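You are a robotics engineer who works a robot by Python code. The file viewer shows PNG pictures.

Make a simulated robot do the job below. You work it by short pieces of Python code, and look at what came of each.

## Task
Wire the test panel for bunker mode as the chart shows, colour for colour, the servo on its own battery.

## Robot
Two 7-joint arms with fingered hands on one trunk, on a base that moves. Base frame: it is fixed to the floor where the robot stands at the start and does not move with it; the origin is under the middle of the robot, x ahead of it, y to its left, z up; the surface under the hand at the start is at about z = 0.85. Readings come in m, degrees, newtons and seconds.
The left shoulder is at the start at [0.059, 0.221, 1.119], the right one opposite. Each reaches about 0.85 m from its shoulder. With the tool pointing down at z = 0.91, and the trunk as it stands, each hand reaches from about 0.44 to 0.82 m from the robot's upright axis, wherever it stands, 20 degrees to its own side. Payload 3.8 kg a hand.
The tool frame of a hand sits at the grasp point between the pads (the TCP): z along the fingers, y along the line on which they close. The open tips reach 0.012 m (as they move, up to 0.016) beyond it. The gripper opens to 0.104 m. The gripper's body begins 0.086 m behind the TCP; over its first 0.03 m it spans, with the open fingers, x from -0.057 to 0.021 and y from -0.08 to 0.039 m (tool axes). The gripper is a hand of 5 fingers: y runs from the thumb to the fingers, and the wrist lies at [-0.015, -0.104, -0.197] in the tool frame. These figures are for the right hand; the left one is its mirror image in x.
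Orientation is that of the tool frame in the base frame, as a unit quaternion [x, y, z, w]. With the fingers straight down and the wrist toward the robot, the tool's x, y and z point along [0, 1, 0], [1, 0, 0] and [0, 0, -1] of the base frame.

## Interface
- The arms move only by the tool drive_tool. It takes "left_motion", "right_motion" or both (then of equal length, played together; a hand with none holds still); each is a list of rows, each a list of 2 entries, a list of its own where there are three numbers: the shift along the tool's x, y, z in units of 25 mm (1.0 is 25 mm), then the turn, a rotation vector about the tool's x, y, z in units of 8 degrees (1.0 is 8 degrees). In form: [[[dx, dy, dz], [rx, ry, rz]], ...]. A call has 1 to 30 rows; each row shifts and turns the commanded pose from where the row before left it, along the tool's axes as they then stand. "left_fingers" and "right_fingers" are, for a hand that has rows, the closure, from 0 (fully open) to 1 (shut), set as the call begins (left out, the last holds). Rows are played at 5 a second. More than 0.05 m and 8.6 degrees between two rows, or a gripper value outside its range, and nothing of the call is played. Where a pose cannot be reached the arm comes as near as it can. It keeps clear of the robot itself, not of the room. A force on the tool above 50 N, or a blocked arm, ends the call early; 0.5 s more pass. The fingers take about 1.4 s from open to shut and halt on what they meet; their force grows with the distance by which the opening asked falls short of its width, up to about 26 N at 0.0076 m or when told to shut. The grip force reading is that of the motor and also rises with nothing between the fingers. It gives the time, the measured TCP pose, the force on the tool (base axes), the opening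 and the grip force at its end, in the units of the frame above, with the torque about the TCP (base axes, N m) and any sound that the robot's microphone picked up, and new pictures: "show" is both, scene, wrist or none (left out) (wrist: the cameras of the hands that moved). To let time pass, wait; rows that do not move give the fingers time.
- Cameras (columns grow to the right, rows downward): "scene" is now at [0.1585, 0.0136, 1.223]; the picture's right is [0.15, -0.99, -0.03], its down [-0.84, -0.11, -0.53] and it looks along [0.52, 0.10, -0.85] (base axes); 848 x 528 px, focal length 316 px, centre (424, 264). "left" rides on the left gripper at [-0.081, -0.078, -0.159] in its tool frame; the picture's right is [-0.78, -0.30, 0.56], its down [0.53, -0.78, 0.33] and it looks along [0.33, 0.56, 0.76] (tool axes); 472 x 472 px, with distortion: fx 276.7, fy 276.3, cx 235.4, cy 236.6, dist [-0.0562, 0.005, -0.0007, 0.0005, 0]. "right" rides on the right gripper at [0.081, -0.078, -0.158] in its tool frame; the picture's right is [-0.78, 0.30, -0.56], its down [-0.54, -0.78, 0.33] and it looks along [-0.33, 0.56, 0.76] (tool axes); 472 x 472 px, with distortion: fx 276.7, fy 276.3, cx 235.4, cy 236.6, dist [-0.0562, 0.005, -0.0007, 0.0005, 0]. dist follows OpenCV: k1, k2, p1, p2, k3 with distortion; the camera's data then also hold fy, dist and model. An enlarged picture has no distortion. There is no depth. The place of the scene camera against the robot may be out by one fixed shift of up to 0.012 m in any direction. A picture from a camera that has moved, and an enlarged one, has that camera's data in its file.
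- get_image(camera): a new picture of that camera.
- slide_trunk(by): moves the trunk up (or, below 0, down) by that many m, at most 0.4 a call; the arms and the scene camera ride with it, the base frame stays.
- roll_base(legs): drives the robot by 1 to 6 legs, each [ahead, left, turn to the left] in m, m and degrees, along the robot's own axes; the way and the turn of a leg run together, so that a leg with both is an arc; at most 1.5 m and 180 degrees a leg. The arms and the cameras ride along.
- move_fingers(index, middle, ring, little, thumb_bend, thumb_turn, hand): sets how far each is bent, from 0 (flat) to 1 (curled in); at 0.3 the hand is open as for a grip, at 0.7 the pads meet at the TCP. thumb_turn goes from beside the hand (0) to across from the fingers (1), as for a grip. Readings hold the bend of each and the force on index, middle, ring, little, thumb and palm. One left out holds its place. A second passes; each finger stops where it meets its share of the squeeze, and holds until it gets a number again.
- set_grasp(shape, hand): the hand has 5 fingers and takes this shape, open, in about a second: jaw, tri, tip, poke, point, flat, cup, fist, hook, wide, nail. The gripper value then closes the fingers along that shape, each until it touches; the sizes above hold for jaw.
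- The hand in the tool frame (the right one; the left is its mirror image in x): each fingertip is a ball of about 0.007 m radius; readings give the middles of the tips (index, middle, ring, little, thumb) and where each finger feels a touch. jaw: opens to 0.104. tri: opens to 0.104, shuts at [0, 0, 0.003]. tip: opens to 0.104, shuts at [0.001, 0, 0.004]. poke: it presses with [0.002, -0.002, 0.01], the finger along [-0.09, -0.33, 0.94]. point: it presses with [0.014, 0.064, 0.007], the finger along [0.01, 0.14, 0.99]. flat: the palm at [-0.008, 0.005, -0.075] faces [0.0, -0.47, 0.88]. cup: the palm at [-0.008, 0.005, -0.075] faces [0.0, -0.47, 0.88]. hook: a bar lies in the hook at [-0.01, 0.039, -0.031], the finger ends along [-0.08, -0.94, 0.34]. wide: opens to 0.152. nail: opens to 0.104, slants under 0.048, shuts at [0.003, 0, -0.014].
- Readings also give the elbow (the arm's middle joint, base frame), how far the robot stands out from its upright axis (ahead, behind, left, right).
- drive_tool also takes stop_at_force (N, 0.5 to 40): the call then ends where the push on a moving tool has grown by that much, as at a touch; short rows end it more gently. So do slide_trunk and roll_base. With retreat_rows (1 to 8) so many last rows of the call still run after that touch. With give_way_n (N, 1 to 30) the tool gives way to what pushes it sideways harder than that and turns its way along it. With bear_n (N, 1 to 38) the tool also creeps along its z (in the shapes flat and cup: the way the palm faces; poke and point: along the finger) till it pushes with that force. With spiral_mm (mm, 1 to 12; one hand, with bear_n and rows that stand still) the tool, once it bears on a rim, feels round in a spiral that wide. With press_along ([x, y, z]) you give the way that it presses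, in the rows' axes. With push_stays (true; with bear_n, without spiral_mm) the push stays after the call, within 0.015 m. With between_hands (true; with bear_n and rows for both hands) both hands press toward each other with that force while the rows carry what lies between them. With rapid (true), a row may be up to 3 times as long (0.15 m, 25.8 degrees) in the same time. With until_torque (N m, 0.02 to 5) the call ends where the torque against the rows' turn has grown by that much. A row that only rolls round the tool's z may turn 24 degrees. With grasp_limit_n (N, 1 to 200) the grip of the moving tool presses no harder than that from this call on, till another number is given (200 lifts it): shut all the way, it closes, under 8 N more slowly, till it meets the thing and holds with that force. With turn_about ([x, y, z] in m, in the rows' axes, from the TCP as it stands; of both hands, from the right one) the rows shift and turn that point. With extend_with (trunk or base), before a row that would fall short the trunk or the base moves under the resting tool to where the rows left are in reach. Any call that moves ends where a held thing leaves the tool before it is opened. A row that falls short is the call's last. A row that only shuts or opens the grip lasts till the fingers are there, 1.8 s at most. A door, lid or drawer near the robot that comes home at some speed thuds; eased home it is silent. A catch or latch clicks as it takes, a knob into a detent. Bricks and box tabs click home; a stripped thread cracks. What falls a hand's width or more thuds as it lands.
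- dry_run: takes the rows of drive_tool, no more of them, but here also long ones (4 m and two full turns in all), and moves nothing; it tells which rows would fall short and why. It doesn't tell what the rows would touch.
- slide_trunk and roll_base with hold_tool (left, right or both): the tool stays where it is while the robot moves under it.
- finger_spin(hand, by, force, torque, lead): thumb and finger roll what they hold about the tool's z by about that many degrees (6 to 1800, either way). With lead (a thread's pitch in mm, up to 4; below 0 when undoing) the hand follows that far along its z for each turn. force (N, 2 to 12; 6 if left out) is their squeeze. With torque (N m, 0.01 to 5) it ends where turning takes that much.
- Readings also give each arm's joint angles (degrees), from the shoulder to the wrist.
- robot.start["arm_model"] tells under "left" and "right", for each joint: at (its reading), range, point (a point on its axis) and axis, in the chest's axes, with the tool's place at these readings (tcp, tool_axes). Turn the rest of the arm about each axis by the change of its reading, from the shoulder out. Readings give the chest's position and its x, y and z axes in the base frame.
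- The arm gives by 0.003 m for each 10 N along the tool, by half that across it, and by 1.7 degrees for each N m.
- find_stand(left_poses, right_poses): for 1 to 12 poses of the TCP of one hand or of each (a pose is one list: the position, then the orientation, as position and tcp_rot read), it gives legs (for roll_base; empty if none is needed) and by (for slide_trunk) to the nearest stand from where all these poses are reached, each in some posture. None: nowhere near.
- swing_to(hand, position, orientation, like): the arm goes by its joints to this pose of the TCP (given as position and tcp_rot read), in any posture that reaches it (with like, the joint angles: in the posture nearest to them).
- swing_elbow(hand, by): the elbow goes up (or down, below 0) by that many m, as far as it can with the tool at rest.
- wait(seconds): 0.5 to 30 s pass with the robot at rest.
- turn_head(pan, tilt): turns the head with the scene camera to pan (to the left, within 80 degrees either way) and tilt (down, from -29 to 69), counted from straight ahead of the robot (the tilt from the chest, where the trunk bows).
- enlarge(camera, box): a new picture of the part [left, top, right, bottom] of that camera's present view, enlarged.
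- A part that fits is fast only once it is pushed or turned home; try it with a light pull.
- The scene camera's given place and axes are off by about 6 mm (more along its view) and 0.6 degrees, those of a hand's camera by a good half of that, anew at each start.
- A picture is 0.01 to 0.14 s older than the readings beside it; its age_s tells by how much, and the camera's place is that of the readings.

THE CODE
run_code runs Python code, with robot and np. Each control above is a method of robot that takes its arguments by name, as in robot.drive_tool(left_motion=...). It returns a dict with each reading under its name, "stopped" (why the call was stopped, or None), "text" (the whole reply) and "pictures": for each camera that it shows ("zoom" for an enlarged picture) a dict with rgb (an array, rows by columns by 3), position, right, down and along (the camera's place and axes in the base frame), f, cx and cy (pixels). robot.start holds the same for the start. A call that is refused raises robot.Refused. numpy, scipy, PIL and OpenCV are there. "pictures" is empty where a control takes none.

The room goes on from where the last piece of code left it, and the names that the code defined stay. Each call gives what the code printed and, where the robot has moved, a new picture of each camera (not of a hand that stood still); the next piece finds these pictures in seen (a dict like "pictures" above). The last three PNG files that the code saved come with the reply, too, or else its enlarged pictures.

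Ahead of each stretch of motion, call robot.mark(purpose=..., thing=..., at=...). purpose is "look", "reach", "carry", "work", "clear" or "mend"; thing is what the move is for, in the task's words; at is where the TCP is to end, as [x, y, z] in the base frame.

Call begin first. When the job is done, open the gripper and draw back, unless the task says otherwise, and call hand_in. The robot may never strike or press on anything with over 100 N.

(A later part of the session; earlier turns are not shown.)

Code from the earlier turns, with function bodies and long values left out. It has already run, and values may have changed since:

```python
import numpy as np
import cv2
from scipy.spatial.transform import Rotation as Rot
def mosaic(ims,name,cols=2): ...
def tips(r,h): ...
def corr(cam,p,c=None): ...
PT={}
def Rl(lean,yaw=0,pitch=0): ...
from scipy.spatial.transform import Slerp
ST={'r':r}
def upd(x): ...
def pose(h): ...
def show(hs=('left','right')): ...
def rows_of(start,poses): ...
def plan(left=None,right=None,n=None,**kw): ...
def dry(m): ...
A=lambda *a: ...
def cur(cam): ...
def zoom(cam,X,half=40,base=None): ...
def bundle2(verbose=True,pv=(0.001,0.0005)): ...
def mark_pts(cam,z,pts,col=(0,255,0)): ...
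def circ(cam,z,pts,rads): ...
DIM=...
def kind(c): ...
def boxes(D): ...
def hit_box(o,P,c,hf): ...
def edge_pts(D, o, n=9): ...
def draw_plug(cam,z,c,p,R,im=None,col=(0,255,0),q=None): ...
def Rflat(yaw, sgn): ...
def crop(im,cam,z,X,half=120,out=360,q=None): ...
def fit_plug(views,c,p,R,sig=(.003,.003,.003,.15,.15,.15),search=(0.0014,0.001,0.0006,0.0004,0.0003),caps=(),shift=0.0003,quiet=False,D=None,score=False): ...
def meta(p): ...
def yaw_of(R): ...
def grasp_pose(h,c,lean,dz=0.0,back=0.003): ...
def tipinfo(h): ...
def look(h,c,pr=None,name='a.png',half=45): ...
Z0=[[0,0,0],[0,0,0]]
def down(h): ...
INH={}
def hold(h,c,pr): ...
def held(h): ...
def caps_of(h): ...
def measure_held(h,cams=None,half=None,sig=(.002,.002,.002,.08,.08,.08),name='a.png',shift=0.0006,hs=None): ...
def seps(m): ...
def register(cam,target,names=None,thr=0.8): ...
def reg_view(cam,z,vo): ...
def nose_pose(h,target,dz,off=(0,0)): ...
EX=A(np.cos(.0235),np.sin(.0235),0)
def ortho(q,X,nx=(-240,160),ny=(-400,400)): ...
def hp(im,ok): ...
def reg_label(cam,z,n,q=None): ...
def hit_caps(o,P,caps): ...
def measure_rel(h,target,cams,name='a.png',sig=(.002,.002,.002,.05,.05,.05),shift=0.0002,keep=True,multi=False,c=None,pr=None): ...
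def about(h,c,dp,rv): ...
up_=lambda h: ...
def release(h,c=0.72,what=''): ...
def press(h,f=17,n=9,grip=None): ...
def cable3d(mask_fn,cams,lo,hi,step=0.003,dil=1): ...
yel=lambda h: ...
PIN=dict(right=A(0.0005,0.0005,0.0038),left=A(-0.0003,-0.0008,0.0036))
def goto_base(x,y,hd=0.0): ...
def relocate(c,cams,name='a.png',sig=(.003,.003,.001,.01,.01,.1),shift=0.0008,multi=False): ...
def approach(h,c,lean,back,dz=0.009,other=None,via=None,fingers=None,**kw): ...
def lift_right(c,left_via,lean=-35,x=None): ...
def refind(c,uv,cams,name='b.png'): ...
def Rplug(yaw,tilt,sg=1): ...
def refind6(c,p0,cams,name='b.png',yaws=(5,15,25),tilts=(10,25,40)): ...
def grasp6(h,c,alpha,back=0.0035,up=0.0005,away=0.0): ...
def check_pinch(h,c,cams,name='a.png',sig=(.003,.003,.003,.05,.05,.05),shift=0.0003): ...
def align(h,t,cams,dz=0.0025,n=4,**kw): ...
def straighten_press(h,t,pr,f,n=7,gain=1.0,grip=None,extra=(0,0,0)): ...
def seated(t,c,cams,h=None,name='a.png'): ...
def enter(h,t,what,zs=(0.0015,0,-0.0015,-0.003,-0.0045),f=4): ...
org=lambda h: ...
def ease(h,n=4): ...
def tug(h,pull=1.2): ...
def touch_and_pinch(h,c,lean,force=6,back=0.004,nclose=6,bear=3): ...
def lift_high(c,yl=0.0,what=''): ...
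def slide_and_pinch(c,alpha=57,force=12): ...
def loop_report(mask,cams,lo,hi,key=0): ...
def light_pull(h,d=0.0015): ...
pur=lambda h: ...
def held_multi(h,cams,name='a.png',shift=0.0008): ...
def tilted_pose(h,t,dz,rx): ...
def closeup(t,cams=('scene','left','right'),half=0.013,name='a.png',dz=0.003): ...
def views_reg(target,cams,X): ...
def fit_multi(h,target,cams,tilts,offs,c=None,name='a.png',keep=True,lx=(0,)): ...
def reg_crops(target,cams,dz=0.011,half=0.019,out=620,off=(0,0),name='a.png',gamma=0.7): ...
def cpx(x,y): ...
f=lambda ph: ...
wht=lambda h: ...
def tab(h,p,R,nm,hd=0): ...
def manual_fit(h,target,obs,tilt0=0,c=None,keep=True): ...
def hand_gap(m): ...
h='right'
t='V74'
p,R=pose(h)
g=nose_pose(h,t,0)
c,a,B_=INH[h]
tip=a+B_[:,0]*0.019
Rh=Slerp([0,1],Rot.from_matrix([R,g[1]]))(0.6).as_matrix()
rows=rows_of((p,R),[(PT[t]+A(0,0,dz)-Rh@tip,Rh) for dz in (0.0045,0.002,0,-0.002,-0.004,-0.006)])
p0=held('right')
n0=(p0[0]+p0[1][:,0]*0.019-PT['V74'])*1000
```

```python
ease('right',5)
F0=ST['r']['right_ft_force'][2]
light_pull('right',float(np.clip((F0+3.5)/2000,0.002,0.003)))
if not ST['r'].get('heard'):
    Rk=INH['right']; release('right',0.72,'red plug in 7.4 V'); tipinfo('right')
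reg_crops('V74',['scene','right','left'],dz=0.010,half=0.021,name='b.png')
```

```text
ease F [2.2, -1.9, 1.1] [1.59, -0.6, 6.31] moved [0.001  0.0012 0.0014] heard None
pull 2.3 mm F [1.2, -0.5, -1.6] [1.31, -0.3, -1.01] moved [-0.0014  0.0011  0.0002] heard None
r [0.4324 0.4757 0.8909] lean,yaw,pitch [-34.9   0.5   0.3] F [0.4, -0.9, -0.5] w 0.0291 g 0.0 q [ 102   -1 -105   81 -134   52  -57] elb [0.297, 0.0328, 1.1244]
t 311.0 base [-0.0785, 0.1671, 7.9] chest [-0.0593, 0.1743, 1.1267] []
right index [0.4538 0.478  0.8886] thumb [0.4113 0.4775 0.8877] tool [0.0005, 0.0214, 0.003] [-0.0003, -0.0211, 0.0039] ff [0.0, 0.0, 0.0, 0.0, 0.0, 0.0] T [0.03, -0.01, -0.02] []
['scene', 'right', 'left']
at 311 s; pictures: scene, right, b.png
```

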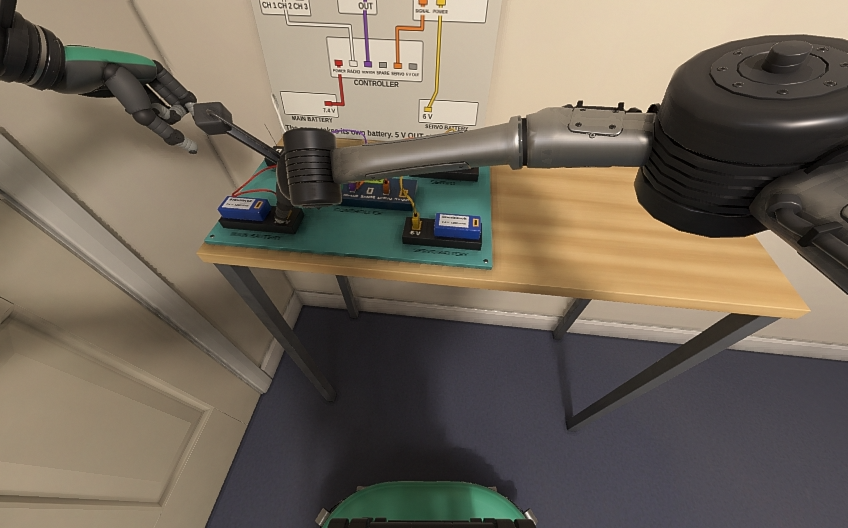

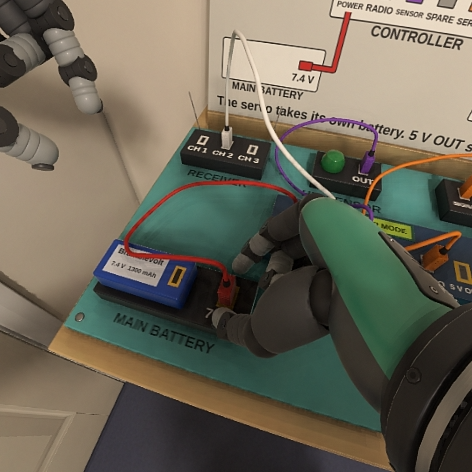

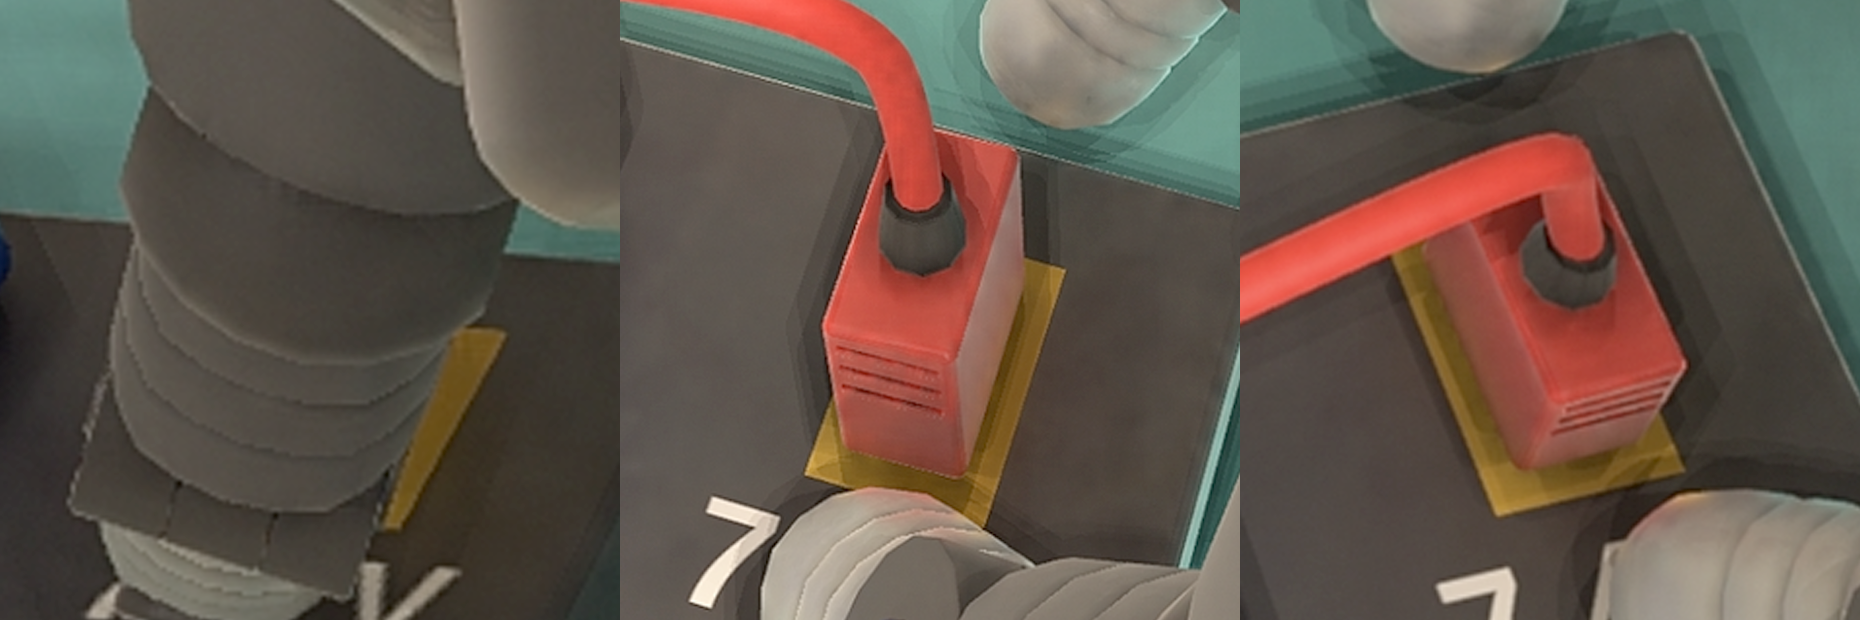

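```python
pr=manual_fit(None,'V74',[('TFL',824,328),('TFR',955,362),('TBR',1018,150),('BFL',844,448),('BFR',964,476),('BBR',1024,283),('TFL',1556,399),('TFR',1686,364),('BFL',1520,469),('BFR',1640,440),('BBL',1423,248)],c='RR')
pr=fit_multi(None,'V74',['right','left'],(-1,1),[(x,0,z) for x in (-0.5,0.5) for z in (-9,-8,-7)],c='RR')
```

```text
nose mm [ 0.  -0.5 -8.5] top leans (x,y) [0.9 1.8] yaw 1.1 rms 0.12
score 97 top leans [1.  2.2] yaw 0.6 nose [-0.3 -0.6 -7.4]
score 97 top leans [0.9 2.2] yaw 0.6 nose [-0.3 -0.6 -7.4]
score 97 top leans [1.  2.2] yaw 0.6 nose [-0.3 -0.6 -7.4]
score 97 top leans [1.  2.2] yaw 0.6 nose [-0.3 -0.6 -7.4]
at 311 s; pictures: a.png
```

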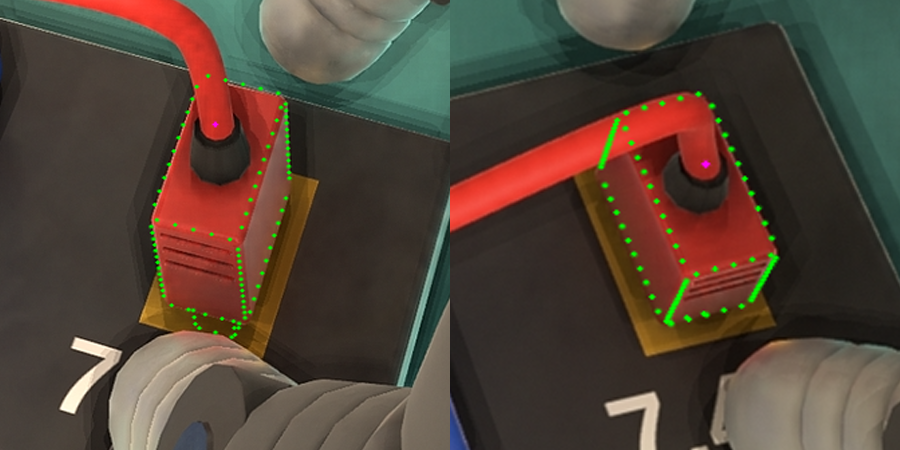

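```python
pr_,Rr=pose('right')
m=plan(right=[(pr_-Rr[:,2]*0.035,Rr),(A(0.415,0.40,0.985),Rr),(A(0.40,0.27,1.045),Rl(-30,2))]); d=dry(m); print(hand_gap(m))
if 'every row' in d['text']:
    robot.mark(purpose='clear',thing='red plug in 7.4 V',at=[0.40,0.27,1.045])
    upd(robot.drive_tool(**m)); show()
ALL=[('V74','RR'),('POWER','RL'),('RADIO','WR'),('CH2','WL'),('SENSOR','PL'),('OUT','PR'),('SERVO','OL'),('SIGNAL','OR'),('V6','YL'),('SPOW','YR')]
def sheet(cam,name,items=ALL):
    ims=[]
    for t,c in items:
        X=PT[t]+A(0,0,0.008); z=zoom(cam,X,44 if cam=='scene' else 39); q=corr(cam,z); sc=q['f']/((X-q['position'])@q['along'])
        im=crop(z['rgb'],cam,z,X,sc*0.024,380); im=(255*(im/255.)**0.75).astype(np.uint8); cv2.putText(im,t,(5,22),0,0.7,(255,255,255),2); ims.append(im)
    mosaic(ims,name,5)
sheet('scene','a.png'); sheet('right','b.png'); sheet('left','c.png')
```

```text
10 rows: every row is in reach
right fingertips at the last pose, as now bent (base frame): [[0.422, 0.272, 1.042], [0.397, 0.239, 1.082], [0.394, 0.22, 1.081], [0.394, 0.206, 1.08], [0.378, 0.27, 1.042]]
[0.083 0.083 0.09  0.105 0.127 0.152 0.179 0.207 0.23  0.24 ]
l [0.4508 0.5775 0.9979] lean,yaw,pitch [25.3  8.1 -0.4] F [0.3, -0.8, 0.0] w 0.0327 g 0.1 q [ 80  75 -59  94  95 -59  25] elb [0.0138, 0.6837, 1.0994]
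r [0.4006 0.2699 1.0461] lean,yaw,pitch [-30.   2.  -0.] F [-0.4, 0.8, 0.6] w 0.0289 g 0.1 q [ 121   40  -95  120 -112   63  -74] elb [0.2557, -0.1716, 1.2069]
t 313.5 base [-0.0785, 0.1671, 7.9] chest [-0.0591, 0.1743, 1.1262] []
at 313 s; pictures: scene, right, a.png, b.png, c.png
```

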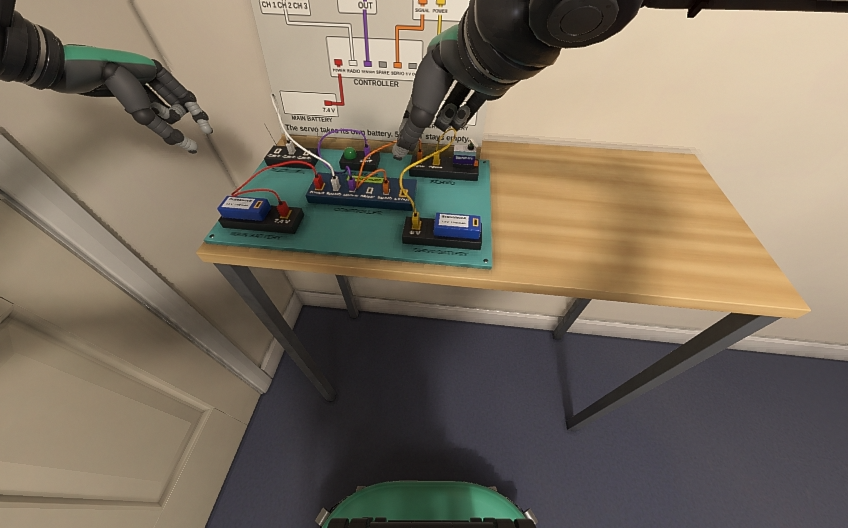

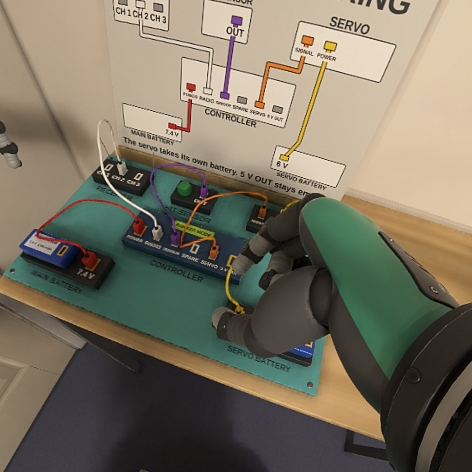

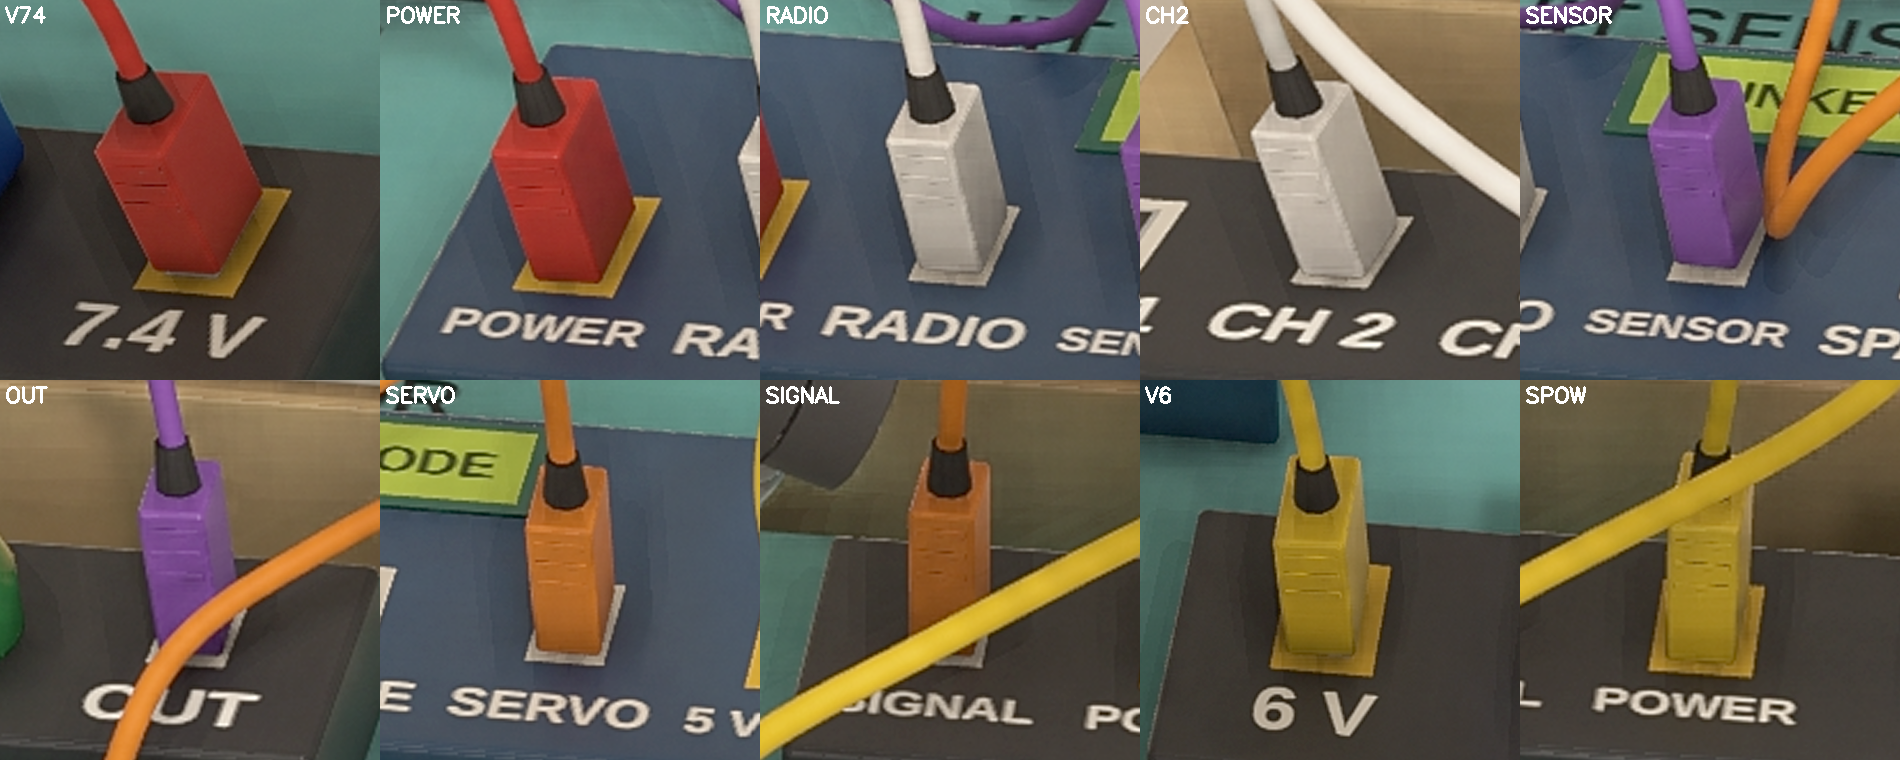

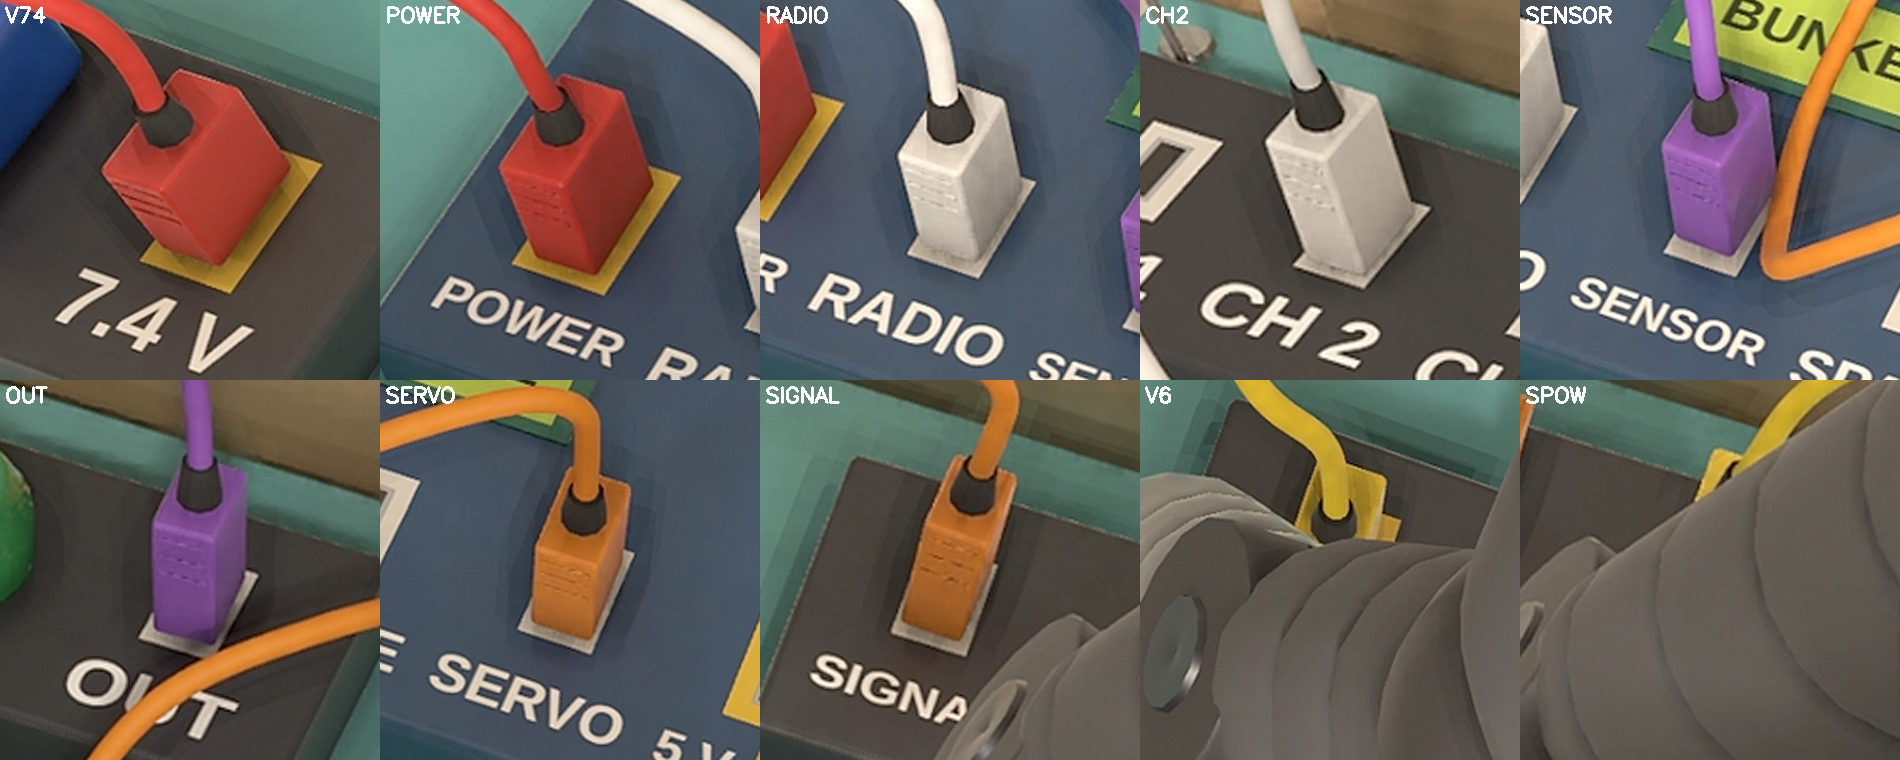

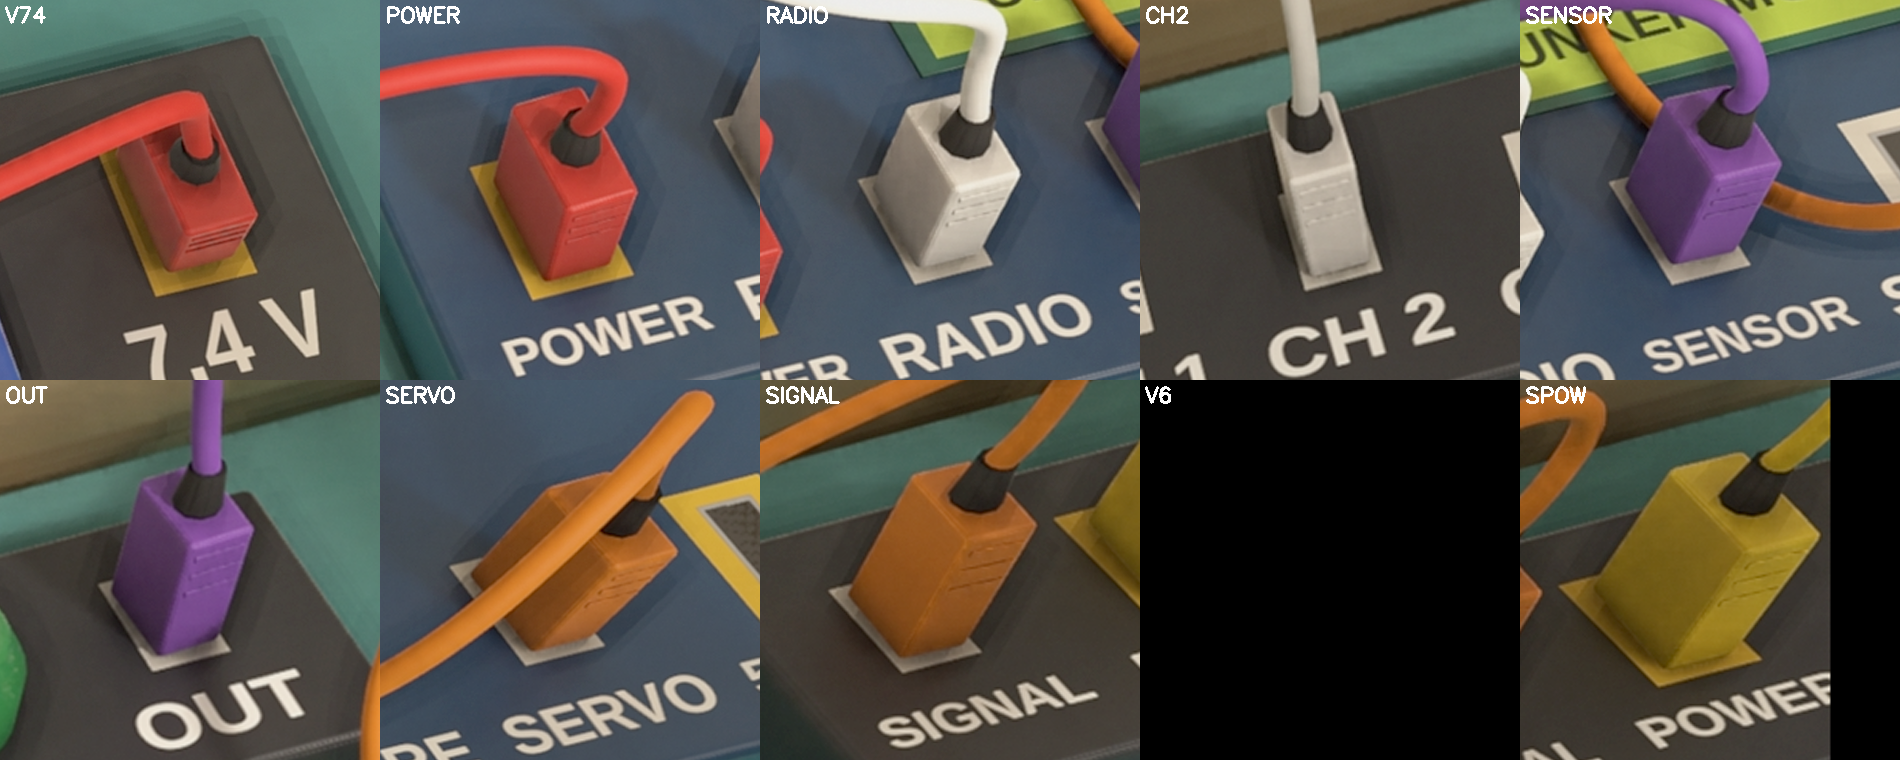

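```python
for t,c in ALL:
    cams={'V6':['scene'],'SPOW':['scene','left']}.get(t,['scene','right','left']); Ln=DIM[kind(c)]['Ln']*1000
    print(t,'full depth',-Ln); fit_multi(None,t,cams,(0,),[(x,0,-Ln+z) for x in (-0.4,0.4) for z in (0,0.8,1.6)],c=c,name='x.png') 
ims=[]
for t in ('V74','POWER','V6','SPOW'):
    X=PT[t]+A(-0.004,0,0.002); z=zoom('scene',X,44); q=corr('scene',z); sc=q['f']/((X-q['position'])@q['along'])
    im=crop(z['rgb'],'scene',z,X,sc*0.011,460); ims.append((255*(im/255.)**0.65).astype(np.uint8))
mosaic(ims,'a.png',4)
```

```text
V74 full depth -9.0
score 149 top leans [0.8 1.7] yaw 0.8 nose [-0.2 -0.3 -8. ]
score 148 top leans [0.8 1.7] yaw 0.8 nose [-0.2 -0.4 -8. ]
score 148 top leans [0.8 1.7] yaw 0.8 nose [-0.2 -0.4 -8. ]
score 148 top leans [0.8 1.6] yaw 0.8 nose [-0.2 -0.3 -8. ]
POWER full depth -9.0
score 139 top leans [-0.3  0.8] yaw 1.6 nose [-0.2 -0.2 -9.3]
score 138 top leans [-0.3  0.8] yaw 1.6 nose [-0.2 -0.1 -9.3]
score 138 top leans [-0.3  0.8] yaw 1.6 nose [-0.2 -0.2 -9.3]
score 138 top leans [-0.3  0.8] yaw 1.6 nose [-0.2 -0.1 -9.2]
RADIO full depth -6.2
score 138 top leans [1.9 0. ] yaw 0.2 nose [-0.4 -0.2 -6.1]
score 138 top leans [ 1.9 -0. ] yaw 0.2 nose [-0.4 -0.2 -6.1]
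score 137 top leans [ 1.8 -0.1] yaw 0.2 nose [-0.4 -0.2 -6.1]
score 137 top leans [ 1.9 -0. ] yaw 0.2 nose [-0.4 -0.2 -6.1]
CH2 full depth -6.2
score 143 top leans [0.9 1. ] yaw 1.8 nose [-0.8 -0.5 -5.9]
score 135 top leans [0.9 1.2] yaw 1.9 nose [-0.8 -0.6 -6.1]
score 126 top leans [1. 1.] yaw 2.1 nose [-0.8 -0.5 -6.2]
score 125 top leans [1.2 1.3] yaw 1.9 nose [-0.9 -0.6 -6.2]
SENSOR full depth -6.2
score 154 top leans [4.2 0.8] yaw -2.4 nose [-0.4 -0.2 -5.8]
score 153 top leans [4.  0.8] yaw -2.5 nose [-0.4 -0.2 -5.8]
score 152 top leans [3.9 0.7] yaw -2.5 nose [-0.4 -0.1 -5.8]
score 152 top leans [4.2 0.8] yaw -2.4 nose [-0.4 -0.2 -5.8]
OUT full depth -6.2
score 165 top leans [ 0.6 -0.2] yaw 2.7 nose [-0.3 -0.1 -6. ]
score 164 top leans [ 0.5 -0.2] yaw 2.8 nose [-0.2 -0.1 -6. ]
score 163 top leans [ 0.5 -0.2] yaw 2.8 nose [-0.2 -0.1 -6.1]
score 159 top leans [ 0.5 -0.3] yaw 2.7 nose [-0.2 -0.1 -6.1]
SERVO full depth -6.2
score 159 top leans [-0.1 -1.1] yaw 0.9 nose [-0.5 -0.2 -6. ]
score 158 top leans [-0.1 -1.2] yaw 0.9 nose [-0.5 -0.2 -6. ]
score 158 top leans [-0.1 -1.1] yaw 0.9 nose [-0.6 -0.2 -6. ]
score 153 top leans [-0.1 -1.2] yaw 0.9 nose [-0.5 -0.2 -6. ]
SIGNAL full depth -6.2
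score 147 top leans [0.7 0. ] yaw -3.9 nose [-0.3 -0.2 -6. ]
score 146 top leans [ 0.6 -0. ] yaw -3.9 nose [-0.3 -0.2 -6. ]
score 146 top leans [ 0.7 -0. ] yaw -3.9 nose [-0.3 -0.2 -6. ]
score 145 top leans [0.7 0. ] yaw -3.9 nose [-0.4 -0.2 -6. ]
V6 full depth -9.0
score 48 top leans [-2.4  3.4] yaw -1.1 nose [ 0.  -0.6 -7.8]
score 48 top leans [-2.7  3.3] yaw -0.9 nose [-0.2 -0.6 -7.4]
score 48 top leans [-2.2  3.3] yaw -1.0 nose [-0.  -0.5 -7.8]
score 48 top leans [-1.8  3.7] yaw -0.9 nose [-0.1 -0.7 -8. ]
SPOW full depth -9.0
score 91 top leans [-2.4  0.2] yaw -2.2 nose [ 0.3  0.  -8.6]
score 90 top leans [-2.3  0.2] yaw -2.2 nose [ 0.2  0.1 -8.5]
score 89 top leans [-2.6  1.6] yaw -2.0 nose [ 0.4 -0.5 -8.7]
score 88 top leans [-2.6  1.6] yaw -2.0 nose [ 0.4 -0.5 -8.7]
at 313 s; pictures: x.png, a.png
```

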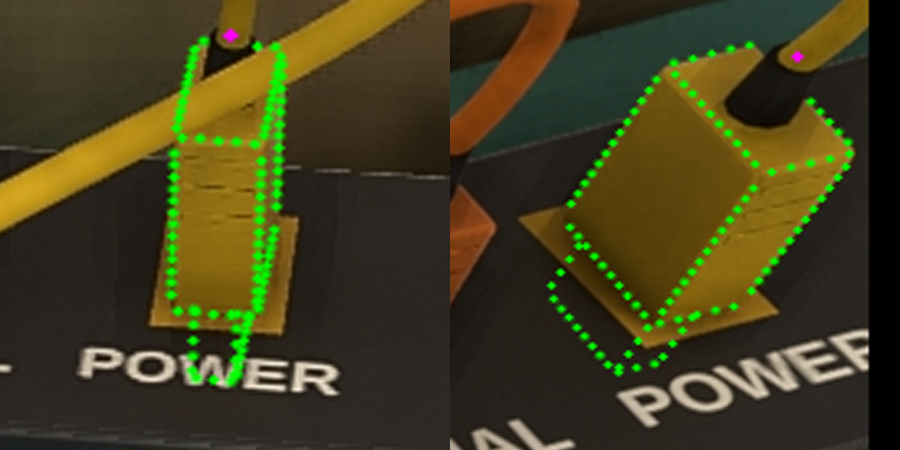

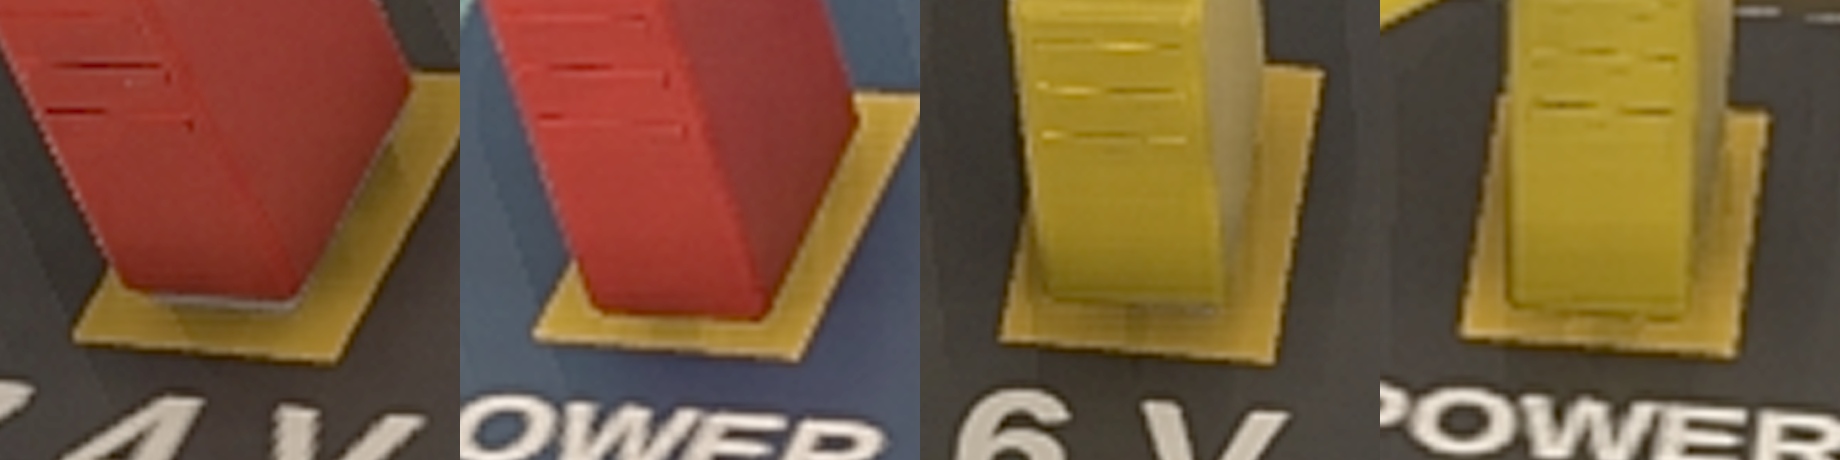

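```python
def regrip_pose(h,t,lean,dz=0.0158):
    R=Rl(lean,1.35); return PT[t]+A(0,0,dz)-R@PIN[h],R
gL=regrip_pose('left','V74',15); gR=regrip_pose('right','V6',-16); print(PIN,gL[0],gR[0])
m=plan(left=[(gL[0]+A(0.002,0.03,0.07),Rl(19,3)),(gL[0]+A(0,0.006,0.03),gL[1]),gL],right=[(gR[0]+A(-0.012,-0.012,0.08),Rl(-20,1.5)),(gR[0]+A(0,-0.007,0.032),gR[1]),gR],n=11); d=dry(m); print(hand_gap(m))
if 'every row' in d['text']:
    robot.mark(purpose='mend',thing='red plug in 7.4 V and yellow plug in 6 V, standing 1 mm proud',at=gL[0].tolist())
    upd(robot.drive_tool(**m)); show(); tipinfo('left'); tipinfo('right')
    ims=[]
    for h,t in (('left','V74'),('right','V6')):
        tp=tips(ST['r'],h); print(h,'pinch - socket mm',np.round(((tp[0]+tp[4])/2-PT[t])*1000,1))
        for cam in (h,'scene'):
            X=PT[t]+A(0,0,0.012); z=zoom(cam,X,44 if cam=='scene' else 55); q=corr(cam,z); sc=q['f']/((X-q['position'])@q['along'])
            d_,s1,s2=reg_label(cam,zoom(cam,PT[t]-EX*0.008,44 if cam=='scene' else 60),t); print('  reg',cam,np.round(d_*1000,1),round(s1,2),round(s2,2))
            ims.append(crop(circ(cam,z,tp[[0,4]],[.0068,.0075]),cam,z,X,sc*0.033,440))
    mosaic(ims,'a.png',4)
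```

```text
{'right': array([0.0005, 0.0005, 0.0038]), 'left': array([-0.0003, -0.0008,  0.0036])} [0.4332 0.4814 0.8962] [0.4373 0.2623 0.8964]
11 rows: every row is in reach
left fingertips at the last pose, as now bent (base frame): [[0.455, 0.48, 0.891], [0.429, 0.502, 0.938], [0.424, 0.519, 0.942], [0.423, 0.532, 0.945], [0.409, 0.48, 0.892]]
right fingertips at the last pose, as now bent (base frame): [[0.458, 0.263, 0.892], [0.433, 0.241, 0.938], [0.43, 0.222, 0.941], [0.429, 0.209, 0.945], [0.414, 0.262, 0.892]]
[0.232 0.214 0.192 0.171 0.15  0.13  0.108 0.093 0.085 0.08  0.077]
l [0.4324 0.4837 0.8959] lean,yaw,pitch [15.1  1.3  0.3] F [-0.4, 0.9, -0.1] w 0.0327 g 0.0 q [ 73  71 -65 110  73 -54  38] elb [0.0262, 0.6767, 1.0783]
r [0.4364 0.2615 0.8967] lean,yaw,pitch [-15.8   1.4  -0. ] F [0.7, 1.4, 1.0] w 0.0289 g 0.2 q [ 111   30 -108  111 -126   63  -74] elb [0.2902, -0.124, 1.1642]
t 316.1 base [-0.0785, 0.1671, 7.9] chest [-0.0593, 0.1743, 1.1265] []
left index [0.4551 0.4827 0.8923] thumb [0.4103 0.4824 0.8929] tool [-0.0006, 0.0227, 0.0037] [0.0001, -0.0221, 0.0032] ff [0.0, 0.1, 0.0, 0.0, 0.1, 0.0] T [0.02, 0.02, 0.0] []
right index [0.4578 0.2633 0.894 ] thumb [0.4153 0.2618 0.8929] tool [0.0005, 0.0214, 0.003] [-0.0003, -0.0211, 0.0039] ff [0.0, 0.1, 0.1, 0.0, 0.1, 0.0] T [-0.01, -0.01, 0.03] []
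left pinch - socket mm [ 0.3  2.4 15.6]
  reg left [1. 0. 0.] 0.33 0.18
  reg scene [ 0.1 -0.2  0. ] 0.46 0.2
right pinch - socket mm [-1.2 -1.3 16.3]
  reg right [-0.  1.  0.] 0.29 0.16
  reg scene [ 0.  -0.1  0. ] 0.18 0.11
at 316 s; pictures: scene, right, left, a.png
```

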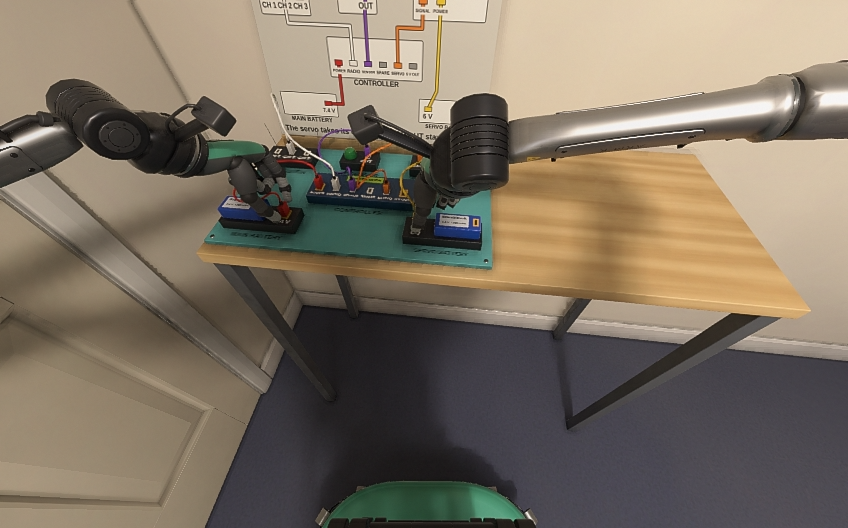

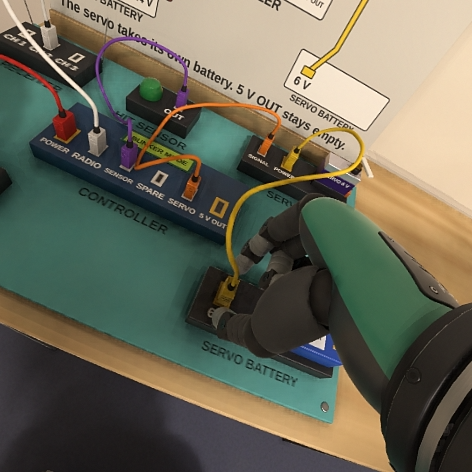

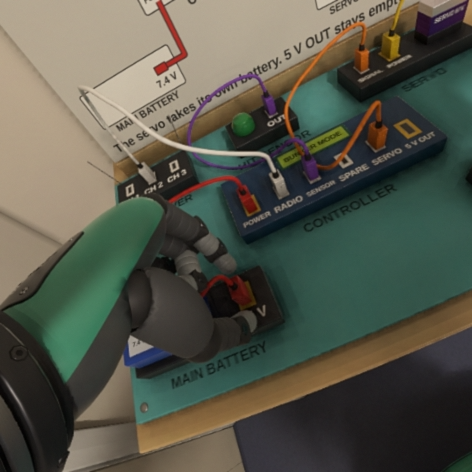

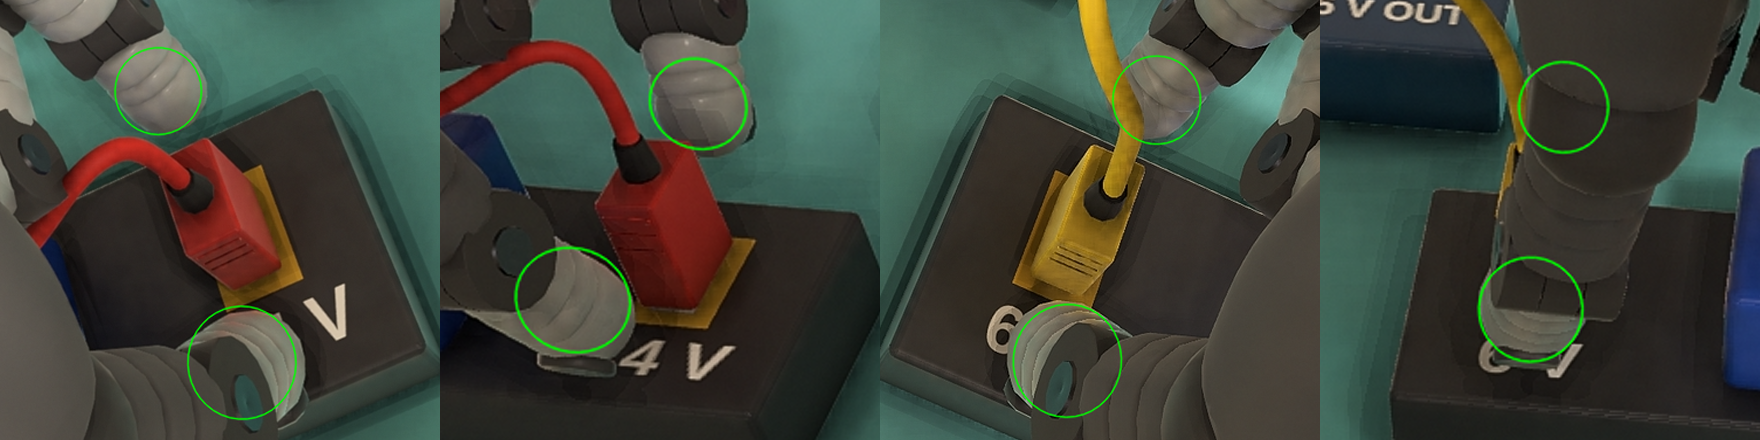

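```python
pl_,Rl_=pose('left'); pr_,Rr=pose('right')
upd(robot.drive_tool(left_motion=rows_of((pl_,Rl_),[(pl_+A(-0.0003,-0.002,0),Rl_)]),right_motion=rows_of((pr_,Rr),[(pr_+A(0.001,0.0018,-0.0004),Rr)])))
for h,t in (('left','V74'),('right','V6')):
    tp=tips(ST['r'],h); print(h,'pinch - socket mm',np.round(((tp[0]+tp[4])/2-PT[t])*1000,1))
robot.mark(purpose='work',thing='red plug home in 7.4 V',at=(pose('left')[0]-A(0,0,0.001)).tolist())
press('left',19,12,22)
reg_crops('V74',['scene','left'],dz=0.008,half=0.018,name='a.png')
```

```text
left pinch - socket mm [-1.4 -0.7 14.6]
right pinch - socket mm [ 0.3  2.2 14.9]
l [0.4318 0.4797 0.8891] lean,yaw,pitch [15.1  1.4 -0.5] F [-1.5, 1.4, 18.1] w 0.0108 g 22.4 q [ 72  71 -65 110  72 -52  38] elb [0.0226, 0.6754, 1.0757]
t 321.3 base [-0.0785, 0.1671, 7.9] chest [-0.0618, 0.1727, 1.1277] []
left index [0.4446 0.4776 0.8854] thumb [0.4202 0.4773 0.8869] tool [-0.0013, 0.0127, 0.0043] [-0.0015, -0.0117, 0.0026] ff [23.6, 0.0, 0.1, 0.0, 27.0, 0.1] T [-0.01, -0.02, 0.0] [('left_touch', [[-0.0006, 0.0084, 0.0039], None, None, None, [-0.0004, -0.0084, 0.0032]])]
moved [ 0.0011 -0.0009 -0.0058] heard None
['scene', 'left']
at 321 s; pictures: scene, left, a.png
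```

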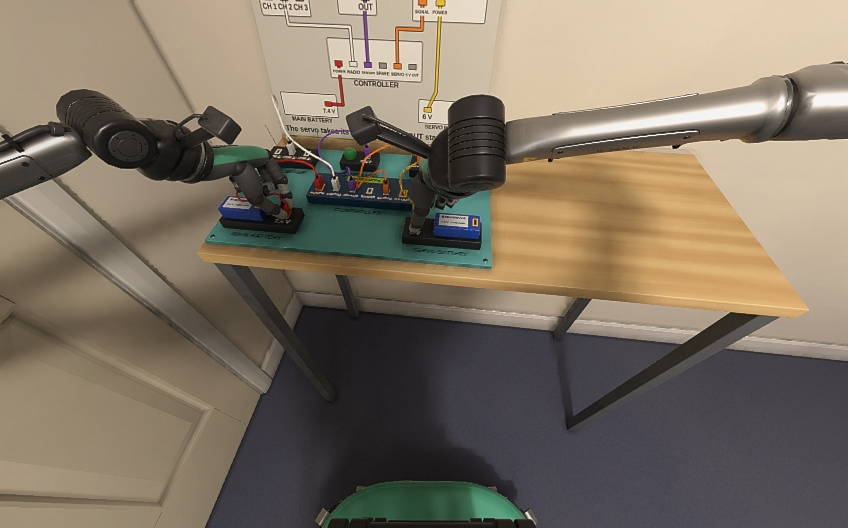

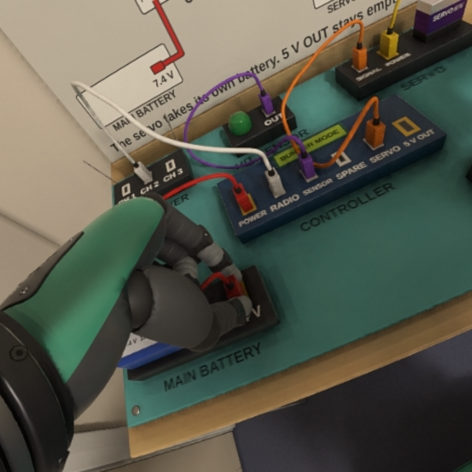

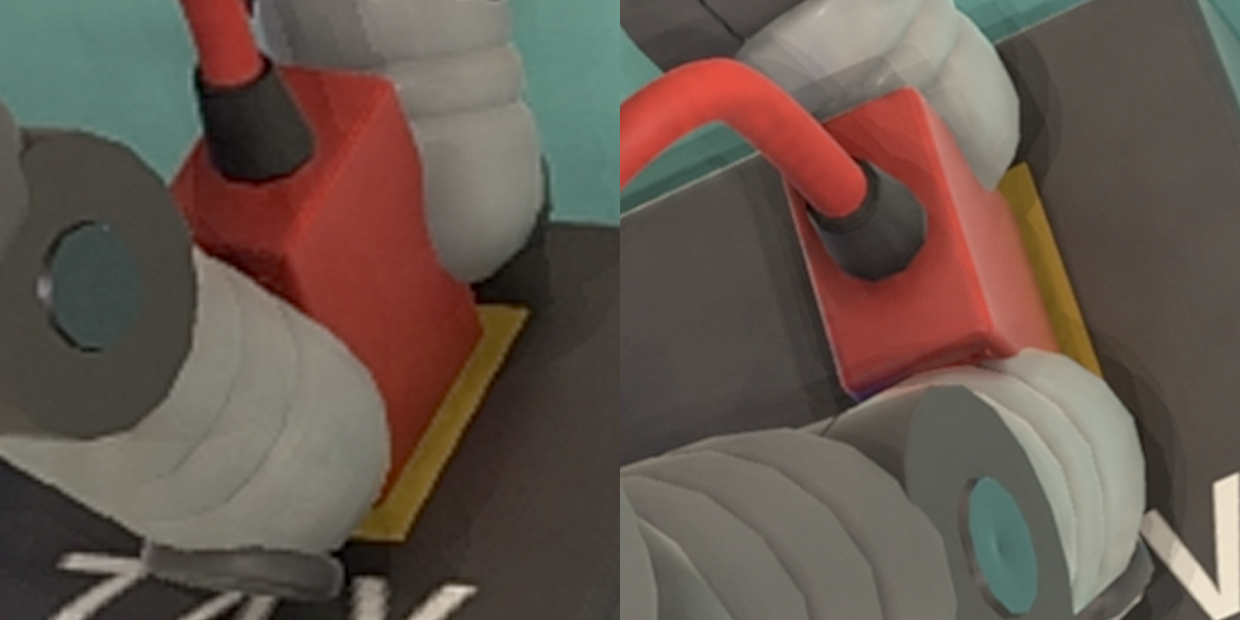

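```python
manual_fit(None,'V74',[('TBR',392,78),('TFR',288,255),('BBR',483,330),('TBR',915,89),('TFR',988,327),('TFL',845,392)],c='RR')
ease('left',5); light_pull('left',float(np.clip((ST['r']['left_ft_force'][2]+3.5)/2000,0.002,0.003)))
pr=fit_multi(None,'V74',['scene','left'],(0,),[(x,0,-9+z) for x in (-0.4,0.4) for z in (0,0.8,1.6)],c='RR',name='a.png')
robot.mark(purpose='work',thing='yellow plug home in 6 V',at=(pose('right')[0]-A(0,0,0.001)).tolist())
upd(robot.drive_tool(right_motion=[Z0]*3,right_fingers=1.0,grasp_limit_n=22)); tipinfo('right')
press('right',19,8)
reg_crops('V6',['scene','right','left'],dz=0.008,half=0.018,name='b.png')
```

```text
nose mm [ 0.2  0.4 -9.3] top leans (x,y) [ 0.2 -3.6] yaw -0.7 rms 0.17
ease F [2.7, -0.2, 2.7] [-0.02, 0.36, 6.66] moved [-0.0006  0.0016  0.0023] heard None
pull 3.0 mm F [0.4, 0.7, -0.1] [-0.65, 0.79, 0.18] moved [ 0.0003 -0.0003  0.0004] heard None
score 60 top leans [ 1.2 -0.2] yaw -1.4 nose [-0.5 -0.5 -8.9]
score 58 top leans [ 1.2 -0.3] yaw -1.6 nose [-0.5 -0.5 -8.9]
score 51 top leans [ 0.8 -0.4] yaw -1.7 nose [-0.1 -0.2 -9.3]
score 51 top leans [ 0.9 -0.5] yaw -1.8 nose [-0.3 -0.3 -9.1]
right index [0.4477 0.2661 0.8923] thumb [0.4244 0.2643 0.8916] tool [0.0014, 0.0104, 0.0029] [0.0, -0.013, 0.0032] ff [19.7, 0.0, 0.0, 0.1, 20.2, 0.1] T [-0.04, 0.04, 0.0] [('right_touch', [[0.0009, 0.0066, 0.0032], None, None, None, [0.0002, -0.0091, 0.0029]])]
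r [0.4379 0.2637 0.89  ] lean,yaw,pitch [-16.3   1.3  -0.6] F [-1.8, -2.3, 17.2] w 0.0114 g 22.2 q [ 110   30 -108  111 -128   62  -73] elb [0.2899, -0.1253, 1.1597]
t 327.1 base [-0.0785, 0.1671, 7.9] chest [-0.0598, 0.1733, 1.1259] []
right index [0.4491 0.2664 0.8878] thumb [0.4238 0.2647 0.8867] tool [0.0017, 0.0112, 0.0029] [0.0004, -0.0141, 0.0034] ff [22.1, 0.1, 0.0, 0.1, 23.7, 0.0] T [0.03, 0.05, 0.03] [('right_touch', [[0.0019, 0.0072, 0.0028], None, None, None, [0.0005, -0.0088, 0.0033]])]
moved [ 0.0005  0.     -0.0047] heard None
['scene']
at 327 s; pictures: scene, right, a.png, b.png
```

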